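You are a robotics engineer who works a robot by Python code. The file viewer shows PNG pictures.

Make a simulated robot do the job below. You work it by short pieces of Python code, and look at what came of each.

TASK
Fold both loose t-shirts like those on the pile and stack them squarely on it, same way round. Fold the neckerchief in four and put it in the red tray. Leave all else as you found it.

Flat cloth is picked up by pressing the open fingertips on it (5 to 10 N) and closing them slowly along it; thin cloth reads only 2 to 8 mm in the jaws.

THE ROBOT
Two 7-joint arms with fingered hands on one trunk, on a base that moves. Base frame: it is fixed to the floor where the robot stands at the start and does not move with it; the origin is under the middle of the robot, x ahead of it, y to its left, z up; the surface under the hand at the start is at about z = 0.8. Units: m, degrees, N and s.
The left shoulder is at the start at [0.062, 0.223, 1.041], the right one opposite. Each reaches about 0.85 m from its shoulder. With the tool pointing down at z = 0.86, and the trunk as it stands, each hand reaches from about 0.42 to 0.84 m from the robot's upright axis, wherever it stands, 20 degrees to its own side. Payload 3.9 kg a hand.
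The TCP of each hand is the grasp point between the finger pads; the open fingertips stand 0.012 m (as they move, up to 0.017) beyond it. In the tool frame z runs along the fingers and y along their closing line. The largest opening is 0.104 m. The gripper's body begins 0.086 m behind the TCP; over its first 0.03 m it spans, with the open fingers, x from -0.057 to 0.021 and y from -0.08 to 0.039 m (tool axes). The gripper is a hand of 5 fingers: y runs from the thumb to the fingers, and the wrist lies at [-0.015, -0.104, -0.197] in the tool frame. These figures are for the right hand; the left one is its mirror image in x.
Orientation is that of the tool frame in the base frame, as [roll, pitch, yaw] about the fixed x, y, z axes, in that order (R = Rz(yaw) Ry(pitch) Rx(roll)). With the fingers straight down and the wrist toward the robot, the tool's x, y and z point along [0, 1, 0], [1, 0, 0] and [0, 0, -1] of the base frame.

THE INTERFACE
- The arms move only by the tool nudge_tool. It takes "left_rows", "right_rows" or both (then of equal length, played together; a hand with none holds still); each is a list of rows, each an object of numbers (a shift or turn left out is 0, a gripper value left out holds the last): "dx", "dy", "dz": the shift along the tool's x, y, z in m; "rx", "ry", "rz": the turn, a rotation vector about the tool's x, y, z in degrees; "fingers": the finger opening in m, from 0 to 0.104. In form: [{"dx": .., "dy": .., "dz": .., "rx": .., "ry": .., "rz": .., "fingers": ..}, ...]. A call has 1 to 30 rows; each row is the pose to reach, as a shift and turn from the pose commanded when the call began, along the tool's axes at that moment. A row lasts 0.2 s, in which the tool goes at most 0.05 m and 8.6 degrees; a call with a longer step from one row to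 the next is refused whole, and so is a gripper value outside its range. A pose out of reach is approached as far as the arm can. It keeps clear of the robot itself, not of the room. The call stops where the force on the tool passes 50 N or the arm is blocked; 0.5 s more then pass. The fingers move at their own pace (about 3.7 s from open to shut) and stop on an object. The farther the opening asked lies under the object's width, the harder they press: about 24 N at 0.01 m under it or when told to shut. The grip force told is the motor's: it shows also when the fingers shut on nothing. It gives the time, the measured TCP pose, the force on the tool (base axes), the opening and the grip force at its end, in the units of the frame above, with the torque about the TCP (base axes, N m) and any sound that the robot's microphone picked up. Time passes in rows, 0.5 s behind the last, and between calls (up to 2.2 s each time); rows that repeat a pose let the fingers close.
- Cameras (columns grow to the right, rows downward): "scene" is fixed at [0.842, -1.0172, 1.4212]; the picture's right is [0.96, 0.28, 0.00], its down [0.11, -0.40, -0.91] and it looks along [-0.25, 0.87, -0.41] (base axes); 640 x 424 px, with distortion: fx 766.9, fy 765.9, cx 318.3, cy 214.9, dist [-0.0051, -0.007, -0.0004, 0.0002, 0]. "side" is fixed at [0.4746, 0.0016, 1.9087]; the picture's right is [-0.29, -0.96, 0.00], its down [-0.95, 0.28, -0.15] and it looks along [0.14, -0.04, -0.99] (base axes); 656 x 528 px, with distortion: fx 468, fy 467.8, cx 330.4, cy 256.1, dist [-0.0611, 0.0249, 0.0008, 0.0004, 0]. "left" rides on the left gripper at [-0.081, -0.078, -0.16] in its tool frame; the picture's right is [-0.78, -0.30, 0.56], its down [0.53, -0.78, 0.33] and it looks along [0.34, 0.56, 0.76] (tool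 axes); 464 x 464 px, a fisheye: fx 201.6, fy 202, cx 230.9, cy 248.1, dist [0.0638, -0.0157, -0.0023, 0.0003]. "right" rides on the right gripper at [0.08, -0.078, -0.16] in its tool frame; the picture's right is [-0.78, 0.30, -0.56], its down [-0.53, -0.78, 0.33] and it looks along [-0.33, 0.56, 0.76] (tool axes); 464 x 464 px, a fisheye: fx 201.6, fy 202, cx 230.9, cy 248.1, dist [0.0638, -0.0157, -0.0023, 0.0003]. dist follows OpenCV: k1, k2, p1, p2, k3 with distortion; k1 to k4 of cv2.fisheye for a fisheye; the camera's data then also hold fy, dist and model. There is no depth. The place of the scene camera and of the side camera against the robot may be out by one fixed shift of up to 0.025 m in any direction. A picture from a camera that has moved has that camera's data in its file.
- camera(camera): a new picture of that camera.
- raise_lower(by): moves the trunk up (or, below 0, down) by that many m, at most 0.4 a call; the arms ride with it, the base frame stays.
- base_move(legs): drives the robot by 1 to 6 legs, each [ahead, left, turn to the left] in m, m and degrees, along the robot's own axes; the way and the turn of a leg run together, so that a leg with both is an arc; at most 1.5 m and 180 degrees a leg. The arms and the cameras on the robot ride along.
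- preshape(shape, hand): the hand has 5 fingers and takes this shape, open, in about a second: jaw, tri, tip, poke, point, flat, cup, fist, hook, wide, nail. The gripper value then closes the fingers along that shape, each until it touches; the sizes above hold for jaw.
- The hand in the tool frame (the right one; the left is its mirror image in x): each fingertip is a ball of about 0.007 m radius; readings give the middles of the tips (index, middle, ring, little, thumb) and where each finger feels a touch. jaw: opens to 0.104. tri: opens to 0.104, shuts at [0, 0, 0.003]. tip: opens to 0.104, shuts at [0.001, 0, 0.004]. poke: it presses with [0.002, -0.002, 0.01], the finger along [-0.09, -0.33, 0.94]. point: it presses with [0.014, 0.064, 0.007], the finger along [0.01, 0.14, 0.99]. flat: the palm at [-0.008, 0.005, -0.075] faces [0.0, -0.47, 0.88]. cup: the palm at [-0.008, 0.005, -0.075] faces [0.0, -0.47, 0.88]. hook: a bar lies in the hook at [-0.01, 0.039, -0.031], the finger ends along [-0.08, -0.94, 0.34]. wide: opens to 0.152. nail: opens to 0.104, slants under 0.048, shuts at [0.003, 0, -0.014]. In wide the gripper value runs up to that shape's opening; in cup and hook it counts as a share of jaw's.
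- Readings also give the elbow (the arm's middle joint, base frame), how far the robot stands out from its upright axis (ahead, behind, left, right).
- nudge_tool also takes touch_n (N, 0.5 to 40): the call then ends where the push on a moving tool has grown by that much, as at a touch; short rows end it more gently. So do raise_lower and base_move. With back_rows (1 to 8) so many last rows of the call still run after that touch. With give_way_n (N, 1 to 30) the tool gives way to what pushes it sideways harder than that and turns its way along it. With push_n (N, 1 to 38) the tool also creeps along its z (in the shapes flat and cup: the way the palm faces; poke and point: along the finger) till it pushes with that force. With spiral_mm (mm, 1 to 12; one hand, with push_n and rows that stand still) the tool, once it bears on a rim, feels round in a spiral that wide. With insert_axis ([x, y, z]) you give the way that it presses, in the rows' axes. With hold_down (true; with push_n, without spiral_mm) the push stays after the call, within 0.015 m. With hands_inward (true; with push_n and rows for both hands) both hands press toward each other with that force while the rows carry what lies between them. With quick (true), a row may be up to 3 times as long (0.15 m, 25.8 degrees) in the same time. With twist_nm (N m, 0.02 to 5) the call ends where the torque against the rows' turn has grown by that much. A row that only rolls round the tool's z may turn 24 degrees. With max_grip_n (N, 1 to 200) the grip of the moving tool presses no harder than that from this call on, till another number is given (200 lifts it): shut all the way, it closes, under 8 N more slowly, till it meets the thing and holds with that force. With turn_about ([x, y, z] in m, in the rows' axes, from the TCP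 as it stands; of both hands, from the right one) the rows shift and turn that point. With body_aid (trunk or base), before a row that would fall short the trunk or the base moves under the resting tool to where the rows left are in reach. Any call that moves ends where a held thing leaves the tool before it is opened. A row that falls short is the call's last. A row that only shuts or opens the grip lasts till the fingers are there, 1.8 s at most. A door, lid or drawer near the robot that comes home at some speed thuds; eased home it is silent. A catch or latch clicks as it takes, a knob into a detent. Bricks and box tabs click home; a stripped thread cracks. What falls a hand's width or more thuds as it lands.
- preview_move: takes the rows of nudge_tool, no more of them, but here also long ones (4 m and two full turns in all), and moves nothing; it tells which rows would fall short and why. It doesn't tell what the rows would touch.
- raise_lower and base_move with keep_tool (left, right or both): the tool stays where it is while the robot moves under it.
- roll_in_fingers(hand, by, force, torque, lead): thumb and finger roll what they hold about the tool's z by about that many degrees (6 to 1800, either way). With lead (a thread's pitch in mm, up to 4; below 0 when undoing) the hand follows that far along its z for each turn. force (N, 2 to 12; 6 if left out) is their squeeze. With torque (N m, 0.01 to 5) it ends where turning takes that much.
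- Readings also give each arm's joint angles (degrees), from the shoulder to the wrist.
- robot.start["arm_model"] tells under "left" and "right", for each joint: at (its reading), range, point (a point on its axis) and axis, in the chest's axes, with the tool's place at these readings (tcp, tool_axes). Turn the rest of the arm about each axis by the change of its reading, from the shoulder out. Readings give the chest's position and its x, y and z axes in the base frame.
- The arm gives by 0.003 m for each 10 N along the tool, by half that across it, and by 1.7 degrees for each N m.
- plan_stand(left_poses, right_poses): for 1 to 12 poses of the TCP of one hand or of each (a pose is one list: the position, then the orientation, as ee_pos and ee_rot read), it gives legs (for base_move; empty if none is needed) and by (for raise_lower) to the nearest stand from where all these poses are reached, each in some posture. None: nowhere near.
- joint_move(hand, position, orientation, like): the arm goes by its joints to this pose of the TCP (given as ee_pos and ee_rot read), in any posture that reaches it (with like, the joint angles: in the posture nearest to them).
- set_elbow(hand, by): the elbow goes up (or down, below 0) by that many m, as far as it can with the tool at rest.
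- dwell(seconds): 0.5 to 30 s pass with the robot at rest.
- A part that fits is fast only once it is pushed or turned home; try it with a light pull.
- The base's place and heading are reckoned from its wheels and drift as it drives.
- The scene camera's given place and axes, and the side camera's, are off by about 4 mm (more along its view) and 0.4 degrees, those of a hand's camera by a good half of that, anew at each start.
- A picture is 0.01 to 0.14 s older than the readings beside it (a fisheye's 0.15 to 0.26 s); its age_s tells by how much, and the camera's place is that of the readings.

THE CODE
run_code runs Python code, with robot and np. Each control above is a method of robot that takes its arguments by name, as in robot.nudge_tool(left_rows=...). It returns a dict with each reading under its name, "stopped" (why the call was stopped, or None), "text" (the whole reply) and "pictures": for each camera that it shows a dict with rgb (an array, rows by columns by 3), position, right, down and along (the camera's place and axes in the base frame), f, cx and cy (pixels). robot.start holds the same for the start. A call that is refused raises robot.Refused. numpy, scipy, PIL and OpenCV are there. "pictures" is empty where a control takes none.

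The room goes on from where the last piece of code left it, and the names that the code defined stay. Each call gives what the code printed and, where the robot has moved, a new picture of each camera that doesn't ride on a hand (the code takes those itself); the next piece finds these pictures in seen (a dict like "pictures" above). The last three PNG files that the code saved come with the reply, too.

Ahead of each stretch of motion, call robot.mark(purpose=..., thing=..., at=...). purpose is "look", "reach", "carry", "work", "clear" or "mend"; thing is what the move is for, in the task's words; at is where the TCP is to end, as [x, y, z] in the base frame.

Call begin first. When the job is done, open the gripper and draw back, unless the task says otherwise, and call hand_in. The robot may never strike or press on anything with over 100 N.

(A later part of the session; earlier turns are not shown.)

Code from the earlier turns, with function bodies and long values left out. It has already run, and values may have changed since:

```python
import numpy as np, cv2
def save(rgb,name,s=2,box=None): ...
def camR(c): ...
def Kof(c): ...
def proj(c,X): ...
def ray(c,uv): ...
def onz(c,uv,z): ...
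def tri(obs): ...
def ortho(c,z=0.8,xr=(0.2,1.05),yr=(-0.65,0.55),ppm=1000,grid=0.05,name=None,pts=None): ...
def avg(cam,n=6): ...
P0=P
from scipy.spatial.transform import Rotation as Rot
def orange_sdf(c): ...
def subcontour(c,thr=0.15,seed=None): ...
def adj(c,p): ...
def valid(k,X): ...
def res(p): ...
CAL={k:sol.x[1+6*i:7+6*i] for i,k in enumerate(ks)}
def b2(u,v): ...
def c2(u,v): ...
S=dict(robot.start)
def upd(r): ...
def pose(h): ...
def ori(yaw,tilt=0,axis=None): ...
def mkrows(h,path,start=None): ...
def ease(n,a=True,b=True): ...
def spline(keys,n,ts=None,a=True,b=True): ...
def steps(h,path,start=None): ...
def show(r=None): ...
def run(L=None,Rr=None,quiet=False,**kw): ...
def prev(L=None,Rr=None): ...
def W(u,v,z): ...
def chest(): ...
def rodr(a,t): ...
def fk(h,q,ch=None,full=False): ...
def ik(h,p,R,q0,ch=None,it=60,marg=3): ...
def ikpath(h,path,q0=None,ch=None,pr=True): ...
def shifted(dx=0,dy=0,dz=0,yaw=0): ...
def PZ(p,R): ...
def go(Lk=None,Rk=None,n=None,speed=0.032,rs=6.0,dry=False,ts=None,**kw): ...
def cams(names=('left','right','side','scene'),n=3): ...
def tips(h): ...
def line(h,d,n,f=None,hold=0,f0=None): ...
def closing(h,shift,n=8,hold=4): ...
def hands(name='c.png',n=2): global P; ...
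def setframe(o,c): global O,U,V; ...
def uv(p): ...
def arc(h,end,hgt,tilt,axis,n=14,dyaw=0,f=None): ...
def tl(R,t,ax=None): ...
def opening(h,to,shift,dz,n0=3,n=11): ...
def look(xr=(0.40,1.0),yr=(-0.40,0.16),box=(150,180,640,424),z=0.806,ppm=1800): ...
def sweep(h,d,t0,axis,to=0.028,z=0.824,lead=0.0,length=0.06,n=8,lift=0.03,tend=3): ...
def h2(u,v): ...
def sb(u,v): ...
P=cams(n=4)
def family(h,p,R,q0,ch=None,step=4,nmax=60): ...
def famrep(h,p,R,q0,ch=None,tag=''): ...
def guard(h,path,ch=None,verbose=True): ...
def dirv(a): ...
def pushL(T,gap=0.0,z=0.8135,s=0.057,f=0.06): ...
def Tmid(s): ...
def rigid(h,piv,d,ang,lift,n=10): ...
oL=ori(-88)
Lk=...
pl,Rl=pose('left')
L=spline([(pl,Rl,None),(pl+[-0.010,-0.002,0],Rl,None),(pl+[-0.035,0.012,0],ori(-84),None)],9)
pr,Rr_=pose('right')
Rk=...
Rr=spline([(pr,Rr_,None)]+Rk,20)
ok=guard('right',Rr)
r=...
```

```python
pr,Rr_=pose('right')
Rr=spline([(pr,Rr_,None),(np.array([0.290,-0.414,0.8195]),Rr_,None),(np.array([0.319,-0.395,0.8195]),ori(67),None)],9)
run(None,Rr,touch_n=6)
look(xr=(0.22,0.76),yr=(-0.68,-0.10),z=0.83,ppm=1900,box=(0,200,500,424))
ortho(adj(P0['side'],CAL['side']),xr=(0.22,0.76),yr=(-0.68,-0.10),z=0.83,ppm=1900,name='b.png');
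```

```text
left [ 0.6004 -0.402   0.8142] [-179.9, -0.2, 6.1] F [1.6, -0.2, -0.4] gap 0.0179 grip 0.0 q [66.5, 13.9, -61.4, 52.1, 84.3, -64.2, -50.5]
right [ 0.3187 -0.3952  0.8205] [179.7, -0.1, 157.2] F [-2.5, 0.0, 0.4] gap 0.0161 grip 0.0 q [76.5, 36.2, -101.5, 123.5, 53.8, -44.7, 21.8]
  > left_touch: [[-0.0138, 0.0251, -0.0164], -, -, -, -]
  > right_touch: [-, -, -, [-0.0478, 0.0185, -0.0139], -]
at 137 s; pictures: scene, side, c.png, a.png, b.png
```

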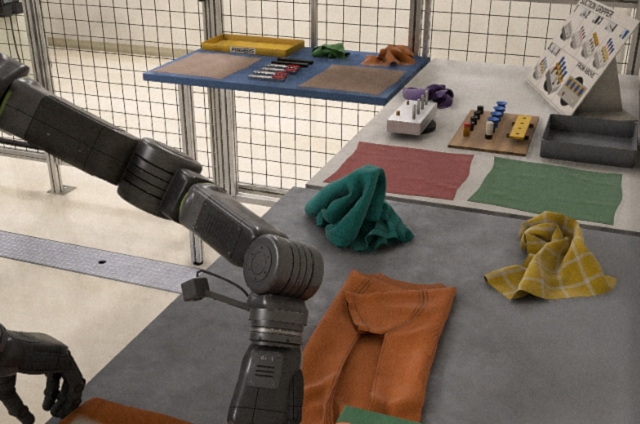

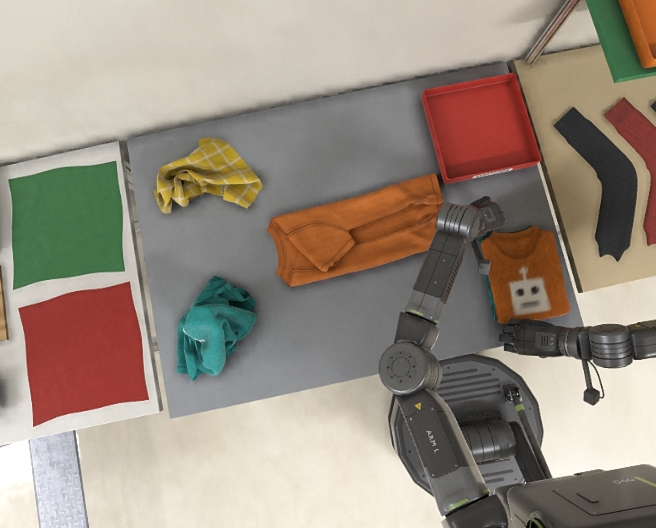

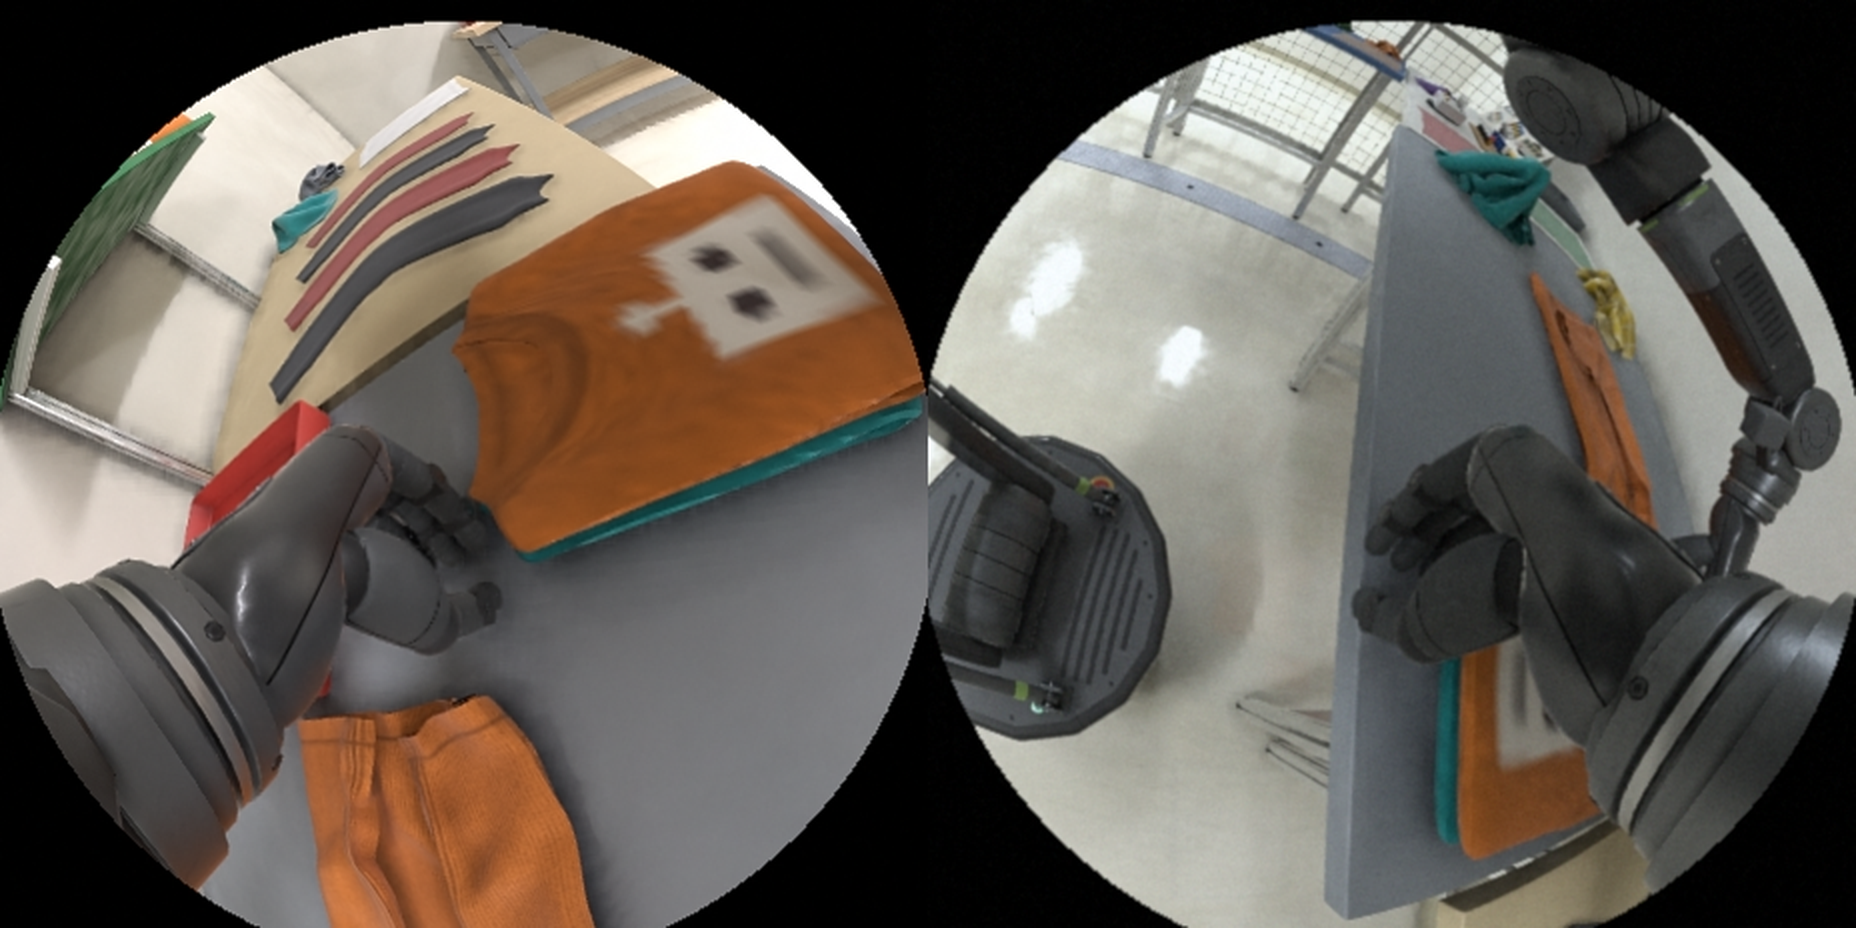

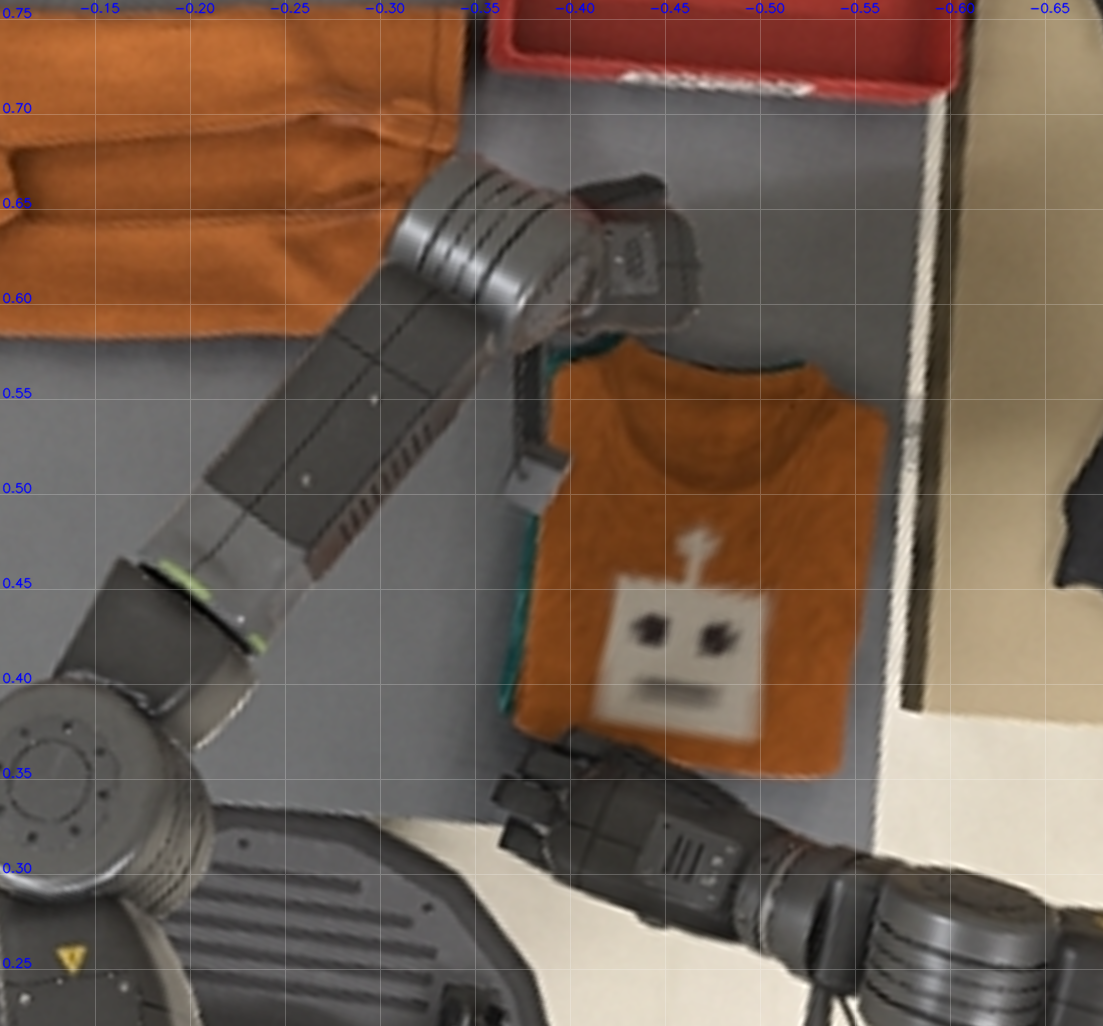

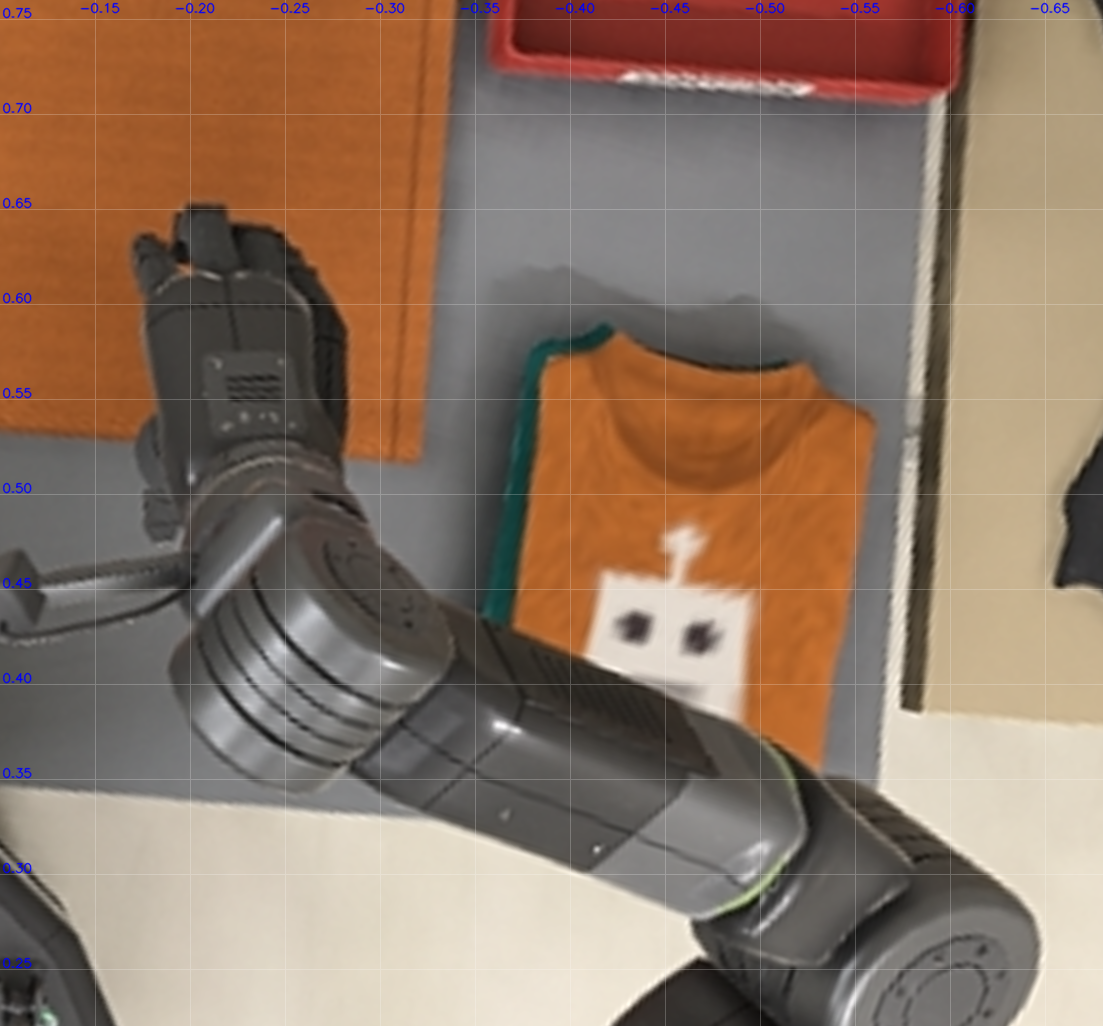

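```python
robot.mark(purpose='clear',thing='the pile',at=[0.42,-0.70,0.95])
pl,Rl=pose('left');pr,Rr_=pose('right')
Lk=[(pl+[0.012,0,0.004],Rl,0.018),(pl+[0.012,0.005,0.06],Rl,0.018),(np.array([0.55,-0.37,0.93]),ori(-90),0.04),(np.array([0.47,-0.35,0.94]),ori(-95),0.04)]
Rk=[(pr+[-0.012,0,0.004],Rr_,0.016),(pr+[-0.015,-0.02,0.06],Rr_,0.016),(np.array([0.35,-0.56,0.93]),ori(75),0.04),(np.array([0.44,-0.68,0.94]),ori(82),0.04)]
L=spline([(pl,Rl,None)]+Lk,16,ts=[0,.6,2,4.3,6.5]);Rr=spline([(pr,Rr_,None)]+Rk,16,ts=[0,.6,2,4.3,6.5])
print(steps('left',L),steps('right',Rr));ok=guard('left',L)&guard('right',Rr);r=prev(L,Rr)
if ok and 'every row' in r['text']: run(L,Rr)
def standch(x,y,yaw):
    b=S['robot x, y, heading']; return shifted(x-b[0],y-b[1],0,yaw-b[2])
X_=np.array([1.,0,0])
for st in[(0.24,-0.05,0),(0.22,-0.08,5)]:
    ch=standch(*st);print(st)
    ikpath('left',[((0.615,-0.32,0.814),ori(-90)),((0.615,-0.14,0.99),ori(-90,-10,X_)),((0.615,0.02,0.84),ori(-90,-22,X_))],ch=ch)
    ikpath('right',[((0.742,-0.325,0.814),ori(92)),((0.745,-0.14,0.99),ori(92,-10,X_)),((0.75,0.02,0.84),ori(92,-22,X_))],ch=ch)
```

```text
[np.float64(0.024337830511897945), np.float64(1.3159204583050599)] [np.float64(0.04111679915487857), np.float64(1.6829116102509047)]
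left margins [ 97  35  86  44  74  38 118] elbow z>=1.03 wrist z>=1.01 err 0.000 end q [ 67  34 -58  97  90 -77 -33]
right margins [ 78  59  45  13  41  43 103] elbow z>=1.08 wrist z>=1.02 err 0.000 end q [ 91  58 -91  86 123 -72 -69]
every row is in reach
left fingertips at the last pose, as now bent (base frame): [[0.463, -0.364, 0.937], [0.48, -0.365, 0.938], [0.495, -0.368, 0.941], [0.51, -0.371, 0.953], [0.471, -0.333, 0.938]]
right fingertips at the last pose, as now bent (base frame): [[0.436, -0.664, 0.936], [0.452, -0.666, 0.937], [0.468, -0.668, 0.94], [0.482, -0.67, 0.953], [0.437, -0.696, 0.938]]
left [ 0.4698 -0.3498  0.9407] [179.9, 0.4, -5.1] F [0.1, -0.1, -0.4] gap 0.038 grip 0.1 q [67.5, 34.6, -58.0, 97.0, 90.8, -77.0, -32.5]
right [ 0.4398 -0.6801  0.9407] [-179.7, 0.2, 171.5] F [-0.2, 0.0, 0.1] gap 0.039 grip 0.0 q [89.3, 58.3, -88.5, 86.5, 121.6, -71.8, -67.4]
(0.24, -0.05, 0)
left [ 0.615 -0.32   0.814] [ 63 -14 -79  65  67 -57 -18] err 0.000 0 elb [0.54 0.07 1.01]
Traceback (most recent call last):
  File "code50", line 14, in <module>
    ikpath('left',[((0.615,-0.32,0.814),ori(-90)),((0.615,-0.14,0.99),ori(-90,-10,X_)),((0.615,0.02,0.84),ori(-90,-22,X_))],ch=ch)
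    ~~~~~~^^^^^^^^^^^^^^^^^^^^^^^^^^^^^^^^^^^^^^^^^^^^^^^^^^^^^^^^^^^^^^^^^^^^^^^^^^^^^^^^^^^^^^^^^^^^^^^^^^^^^^^^^^^^^^^^^^^^^^^^
  File "code6", line 36, in ikpath
    sl=Slerp([0,1],Rot.concatenate([R,R1])); n=int(max(np.linalg.norm(P1-p)/0.03,(R.inv()*R1).magnitude()/0.12))+1
                                                                      ~~^~
TypeError: unsupported operand type(s) for -: 'tuple' and 'tuple'
at 141 s; pictures: scene, side
```

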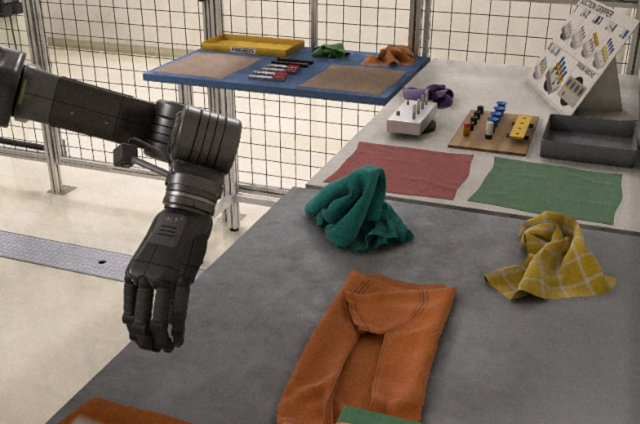

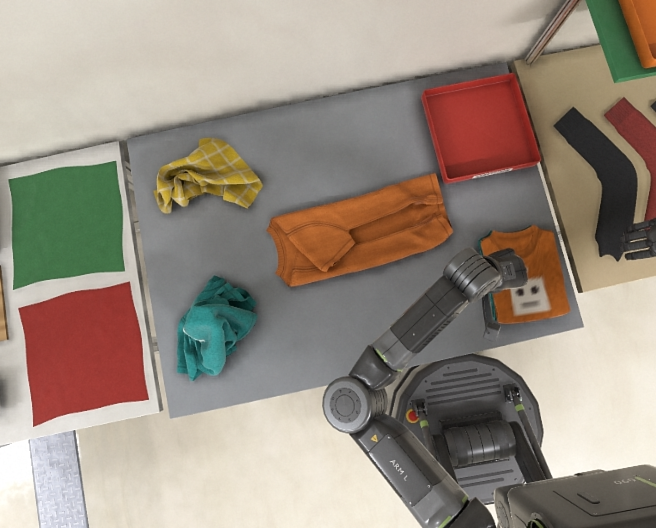

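```python
A=lambda *a: np.array(a,float)
for st in[(0.24,-0.07,0),(0.22,-0.10,5)]:
    ch=standch(*st);print(st)
    ikpath('left',[(A(0.62,-0.32,0.814),ori(-90)),(A(0.615,-0.14,0.99),ori(-90,-10,X_)),(A(0.615,0.02,0.84),ori(-90,-22,X_)),(A(0.615,0.09,0.83),ori(-90))],ch=ch)
    ikpath('right',[(A(0.742,-0.325,0.814),ori(92)),(A(0.745,-0.14,0.99),ori(92,-10,X_)),(A(0.75,0.02,0.84),ori(92,-22,X_)),(A(0.75,0.09,0.83),ori(92))],ch=ch)
P=cams(n=3)
ortho(P['side'],z=0.81,xr=(0.52,0.84),yr=(-0.40,0.14),ppm=2800,grid=0.02,name='a.png');
```

```text
(0.24, -0.07, 0)
left [ 0.62  -0.32   0.814] [ 62 -11 -78  69  66 -59 -18] err 0.000 0 elb [0.54 0.07 1.  ]
left [ 0.615 -0.14   0.99 ] [ 66  21 -57 109  82 -72 -13] err 0.000 0 elb [0.54 0.25 1.03]
left [0.615 0.02  0.84 ] [ 35  47 -46 106 103 -58 -61] err 0.000 0 elb [0.4  0.38 0.97]
left [0.615 0.09  0.83 ] [ 44  53 -52 110  89 -69 -47] err 0.000 0 elb [0.41 0.4  1.01]
right [ 0.742 -0.325  0.814] [ 77  49 -91  71 122 -65 -82] err 0.000 0 elb [ 0.49 -0.53  1.09]
right [ 0.745 -0.14   0.99 ] [100  28 -93  80 114 -71 -43] err 0.000 0 elb [ 0.56 -0.43  1.19]
right [0.75 0.02 0.84] [  88   -7 -103   48  105  -66  -40] err 0.000 0 elb [ 0.58 -0.23  1.13]
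right [0.75 0.09 0.83] [ 80  -6 -94  47 110 -52 -50] err 0.000 0 elb [ 0.58 -0.24  1.08]
(0.22, -0.1, 5)
left [ 0.62  -0.32   0.814] [ 63 -12 -78  65  71 -59 -26] err 0.000 0 elb [0.51 0.06 1.01]
left [ 0.615 -0.14   0.99 ] [ 67  19 -56 103  87 -74 -22] err 0.000 0 elb [0.5  0.24 1.03]
left [0.615 0.02  0.84 ] [ 39  41 -45  97 105 -67 -66] err 0.000 0 elb [0.37 0.34 0.96]
left [0.615 0.09  0.83 ] [ 48  46 -52 100  91 -75 -55] err 0.000 0 elb [0.38 0.36 1.  ]
right [ 0.742 -0.325  0.814] [ 76  51 -91  73 122 -62 -79] err 0.000 0 elb [ 0.49 -0.55  1.1 ]
right [ 0.745 -0.14   0.99 ] [100  29 -94  78 114 -70 -41] err 0.000 0 elb [ 0.57 -0.44  1.19]
right [0.75 0.02 0.84] [  87   -8 -102   39  106  -67  -42] err 0.000 0 elb [ 0.57 -0.23  1.12]
right [0.75 0.09 0.83] [ 80  -7 -92  39 111 -53 -52] err 0.000 0 elb [ 0.57 -0.24  1.09]
at 141 s; pictures: a.png
```

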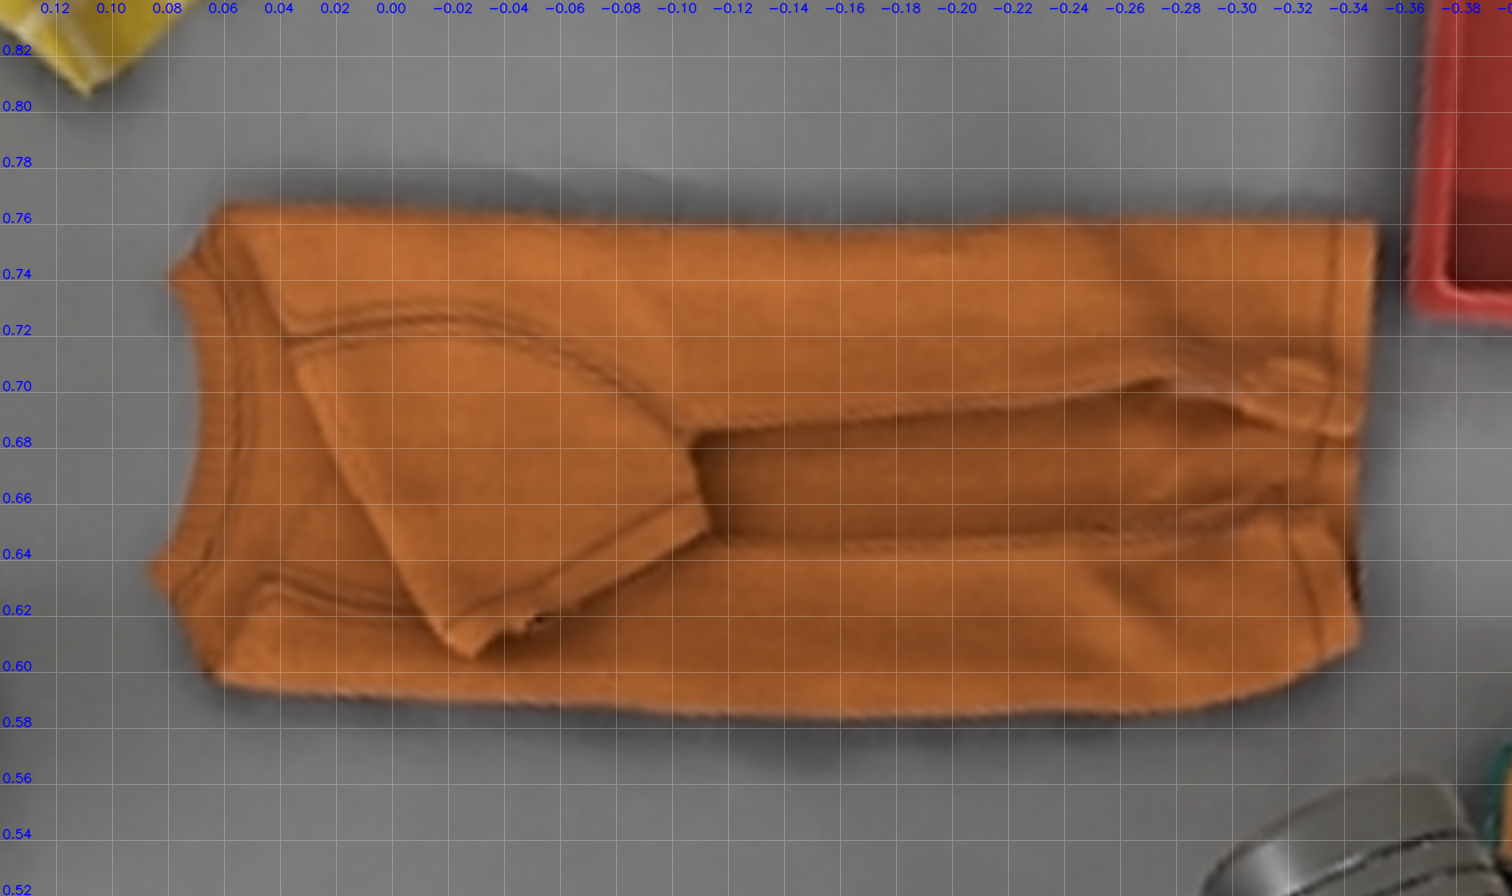

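```python
def driveto(x,y,yaw,**kw):
    b=S['robot x, y, heading']; d=Rot.from_euler('z',-b[2],degrees=True).apply([x-b[0],y-b[1],0]); t=yaw-b[2]
    if abs(t)>0.5:
        a=np.radians(t); M=np.array([[np.sin(a),-(1-np.cos(a))],[1-np.cos(a),np.sin(a)]])/a; d=np.linalg.solve(M,d[:2])
    r=upd(robot.base_move(legs=[[float(d[0]),float(d[1]),float(t)]],**kw)); show(r); print('base',S['robot x, y, heading'],'elbows',S['left_elbow'],S['right_elbow']); return r
robot.mark(purpose='reach',thing='orange t-shirt, both hem corners',at=[0.738,-0.312,0.85])
driveto(0.235,-0.08,0)
Lk=[(A(0.635,-0.25,0.92),ori(-90),0.036),(A(0.622,-0.315,0.85),ori(-90),0.036)]
Rk=[(A(0.73,-0.33,0.92),ori(88),0.036),(A(0.738,-0.312,0.858),ori(88),0.036)]
L=spline([(*pose('left'),None)]+Lk,13);Rr=spline([(*pose('right'),None)]+Rk,13)
print(steps('left',L),steps('right',Rr));ok=guard('left',L)&guard('right',Rr);r=prev(L,Rr)
if ok and 'every row' in r['text']:
    run(L,Rr); hands()
    ortho(P['left'],z=0.81,xr=(0.56,0.80),yr=(-0.42,-0.20),ppm=3500,grid=0.02,name='a.png',pts=np.r_[tips('left'),tips('right')])
    ortho(P['right'],z=0.81,xr=(0.56,0.80),yr=(-0.42,-0.20),ppm=3500,grid=0.02,name='b.png',pts=np.r_[tips('left'),tips('right')])
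```

```text
left [0.689  0.0005 0.9408] [179.8, 0.1, 3.7] F [-0.2, 0.1, 0.1] gap 0.038 grip 0.1 q [67.4, 34.7, -58.0, 97.2, 90.6, -76.8, -32.6]
right [ 0.7089 -0.3303  0.9405] [-179.7, 0.2, -179.8] F [-0.5, -0.1, -0.1] gap 0.039 grip 0.0 q [89.3, 58.3, -88.5, 86.6, 121.6, -71.8, -67.4]
base [0.2294, -0.0755, 0.7] elbows [0.506, 0.326, 1.05] [0.448, -0.561, 1.149]
[np.float64(0.03588114318320376), np.float64(0.4785155132474755)] [np.float64(0.009592315729952446), np.float64(0.6719399711954156)]
left margins [ 99  13  70  47  74  39 140] elbow z>=1.02 wrist z>=1.05 err 0.000 end q [ 67 -10 -77  70  70 -61 -18]
right margins [81 74 57 59 42 43 99] elbow z>=1.11 wrist z>=1.06 err 0.000 end q [ 81  51 -90  77 121 -64 -73]
every row is in reach
left fingertips at the last pose, as now bent (base frame): [[0.616, -0.341, 0.846], [0.633, -0.341, 0.846], [0.649, -0.341, 0.85], [0.664, -0.344, 0.862], [0.622, -0.286, 0.846]]
right fingertips at the last pose, as now bent (base frame): [[0.733, -0.285, 0.854], [0.75, -0.285, 0.854], [0.767, -0.285, 0.858], [0.781, -0.284, 0.87], [0.737, -0.34, 0.855]]
left [ 0.6216 -0.3147  0.8494] [179.8, 0.1, 0.0] F [0.1, 0.0, 0.0] gap 0.0356 grip 0.0 q [72.6, -8.7, -85.1, 70.9, 77.5, -54.4, -14.9]
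right [ 0.7377 -0.3124  0.8577] [-179.9, -0.2, 178.1] F [-0.2, -0.3, 0.1] gap 0.0367 grip 0.1 q [80.3, 50.9, -89.0, 77.5, 119.5, -64.5, -71.7]
at 148 s; pictures: scene, side, c.png, a.png, b.png
```

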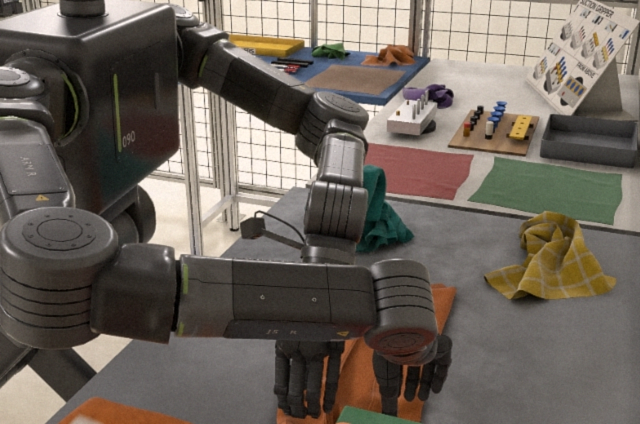

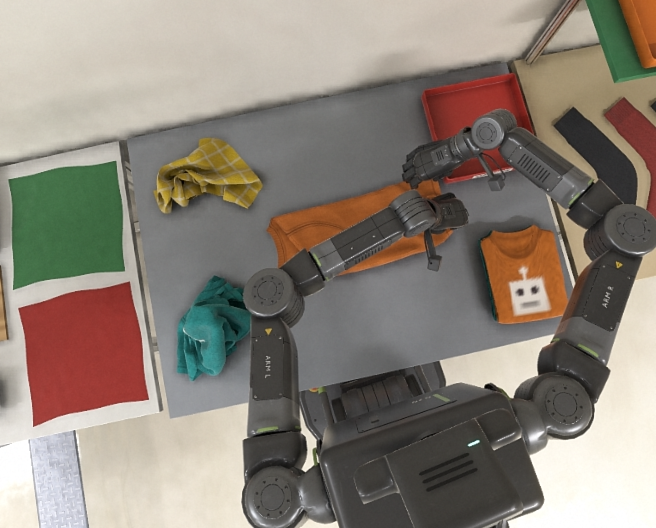

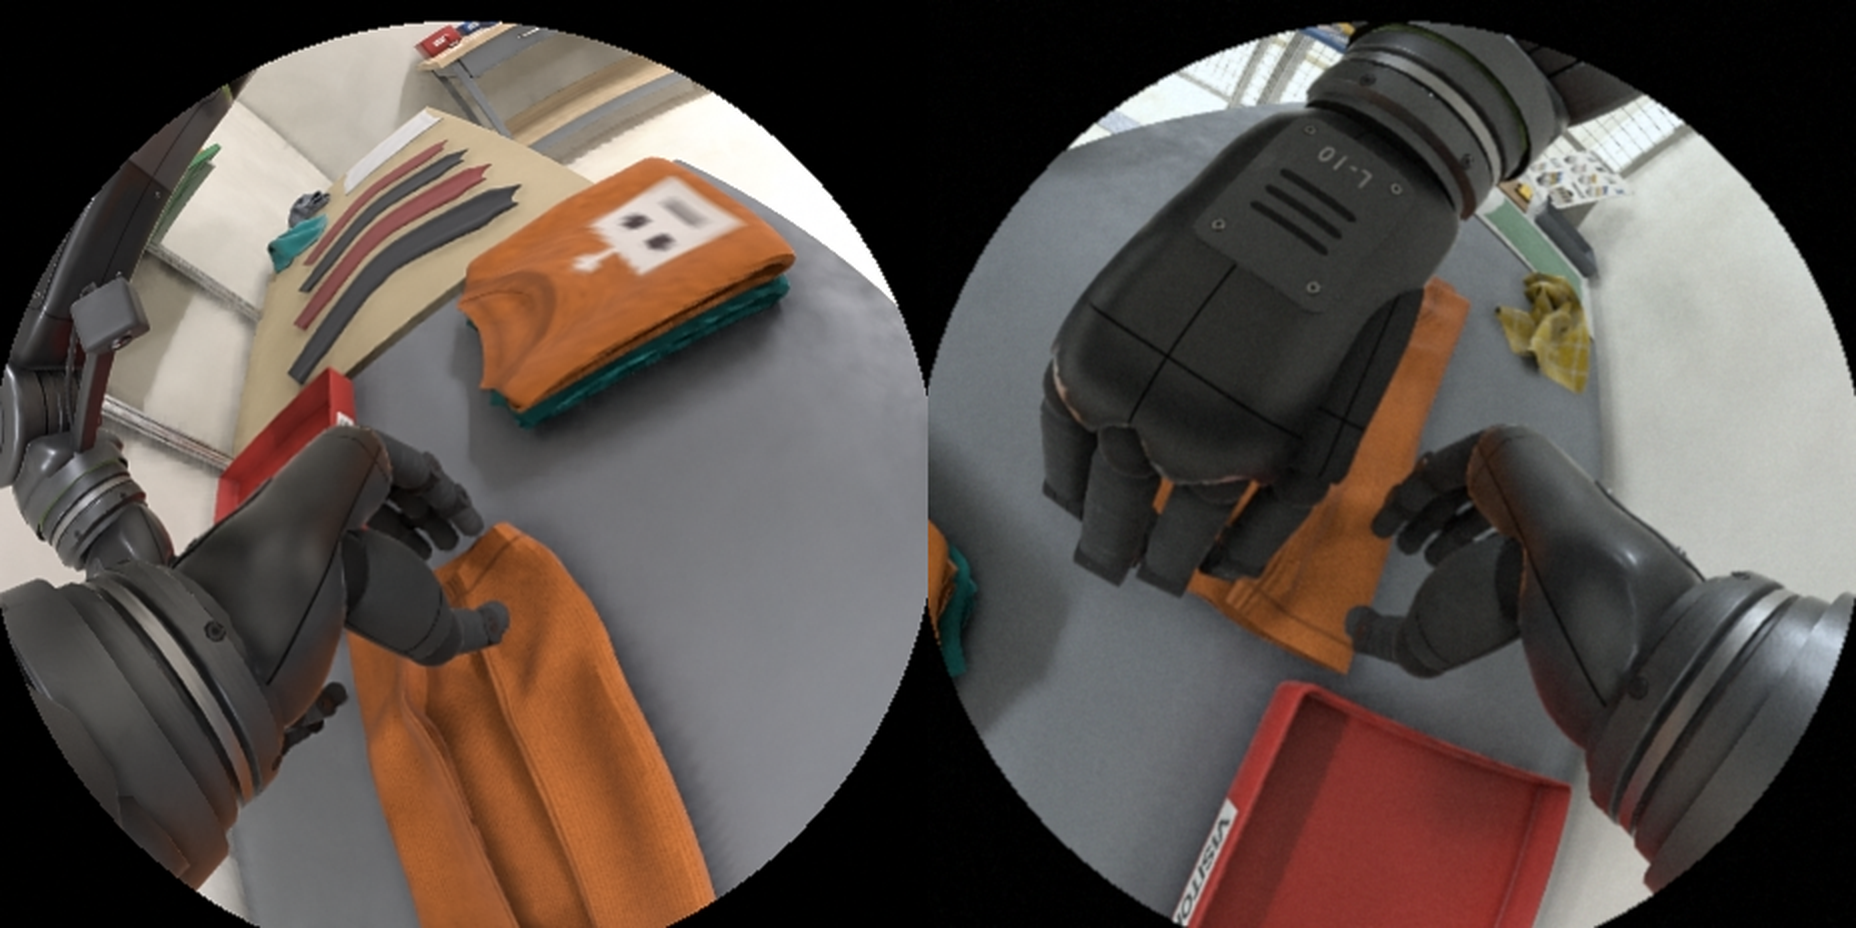

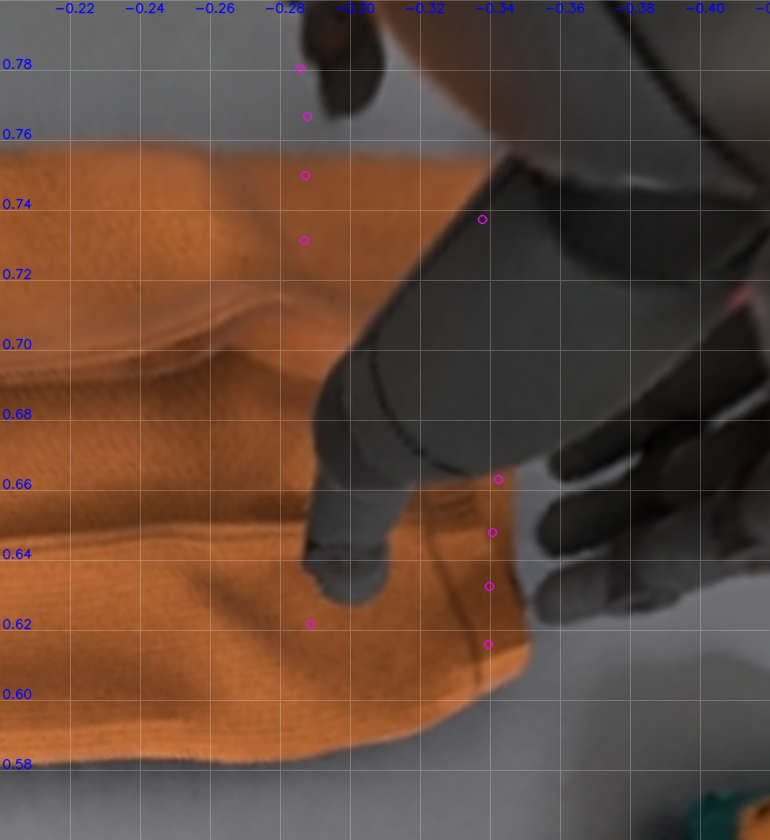

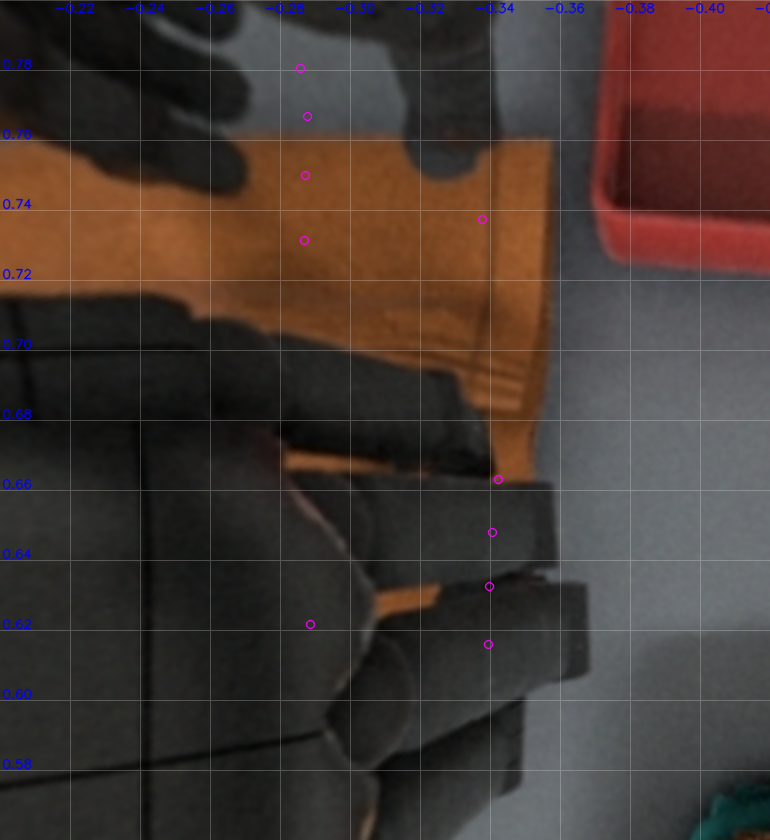

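```python
run(line('left',[0.0,-0.003,-0.0315],5,hold=3),line('right',[0.001,-0.007,-0.04],5,hold=3),push_n=7)
run(closing('left',-0.021,n=7),closing('right',0.016,n=7),push_n=7,max_grip_n=12)
print(S['left_fingertips'],S['right_fingertips'])
look()
```

```text
left [ 0.6213 -0.3178  0.8154] [179.7, -0.1, -0.1] F [-0.1, 2.2, 8.6] gap 0.0359 grip 0.2 q [68.9, -10.0, -86.2, 66.7, 76.2, -51.8, -18.3]
right [ 0.7396 -0.3181  0.8144] [179.9, 0.0, 178.0] F [-0.7, 0.5, 8.9] gap 0.0325 grip 1.5 q [74.7, 49.0, -87.6, 72.6, 119.1, -62.5, -76.9]
left [ 0.6215 -0.2982  0.8145] [179.5, 0.0, -0.1] F [0.2, -1.5, 7.6] gap 0.0146 grip 12.0 q [68.6, -6.2, -86.0, 71.3, 75.7, -52.0, -17.4]
right [ 0.7399 -0.3024  0.8138] [179.9, 0.0, 178.0] F [-0.3, -1.1, 6.9] gap 0.0104 grip 11.6 q [74.7, 47.8, -87.6, 73.7, 118.0, -61.4, -74.6]
[[-0.0057, 0.0125, 0.0028], [0.0112, 0.0134, 0.002], [0.027, 0.0112, 0.0005], [0.0433, 0.011, -0.0117], [-0.0014, -0.0055, 0.0004]] [[0.0056, 0.0103, 0.003], [-0.0105, 0.0111, 0.0026], [-0.027, 0.007, 0.0006], [-0.0415, 0.0085, -0.0113], [0.0002, -0.0082, 0.0007]]
at 153 s; pictures: scene, side, c.png, a.png, b.png
```

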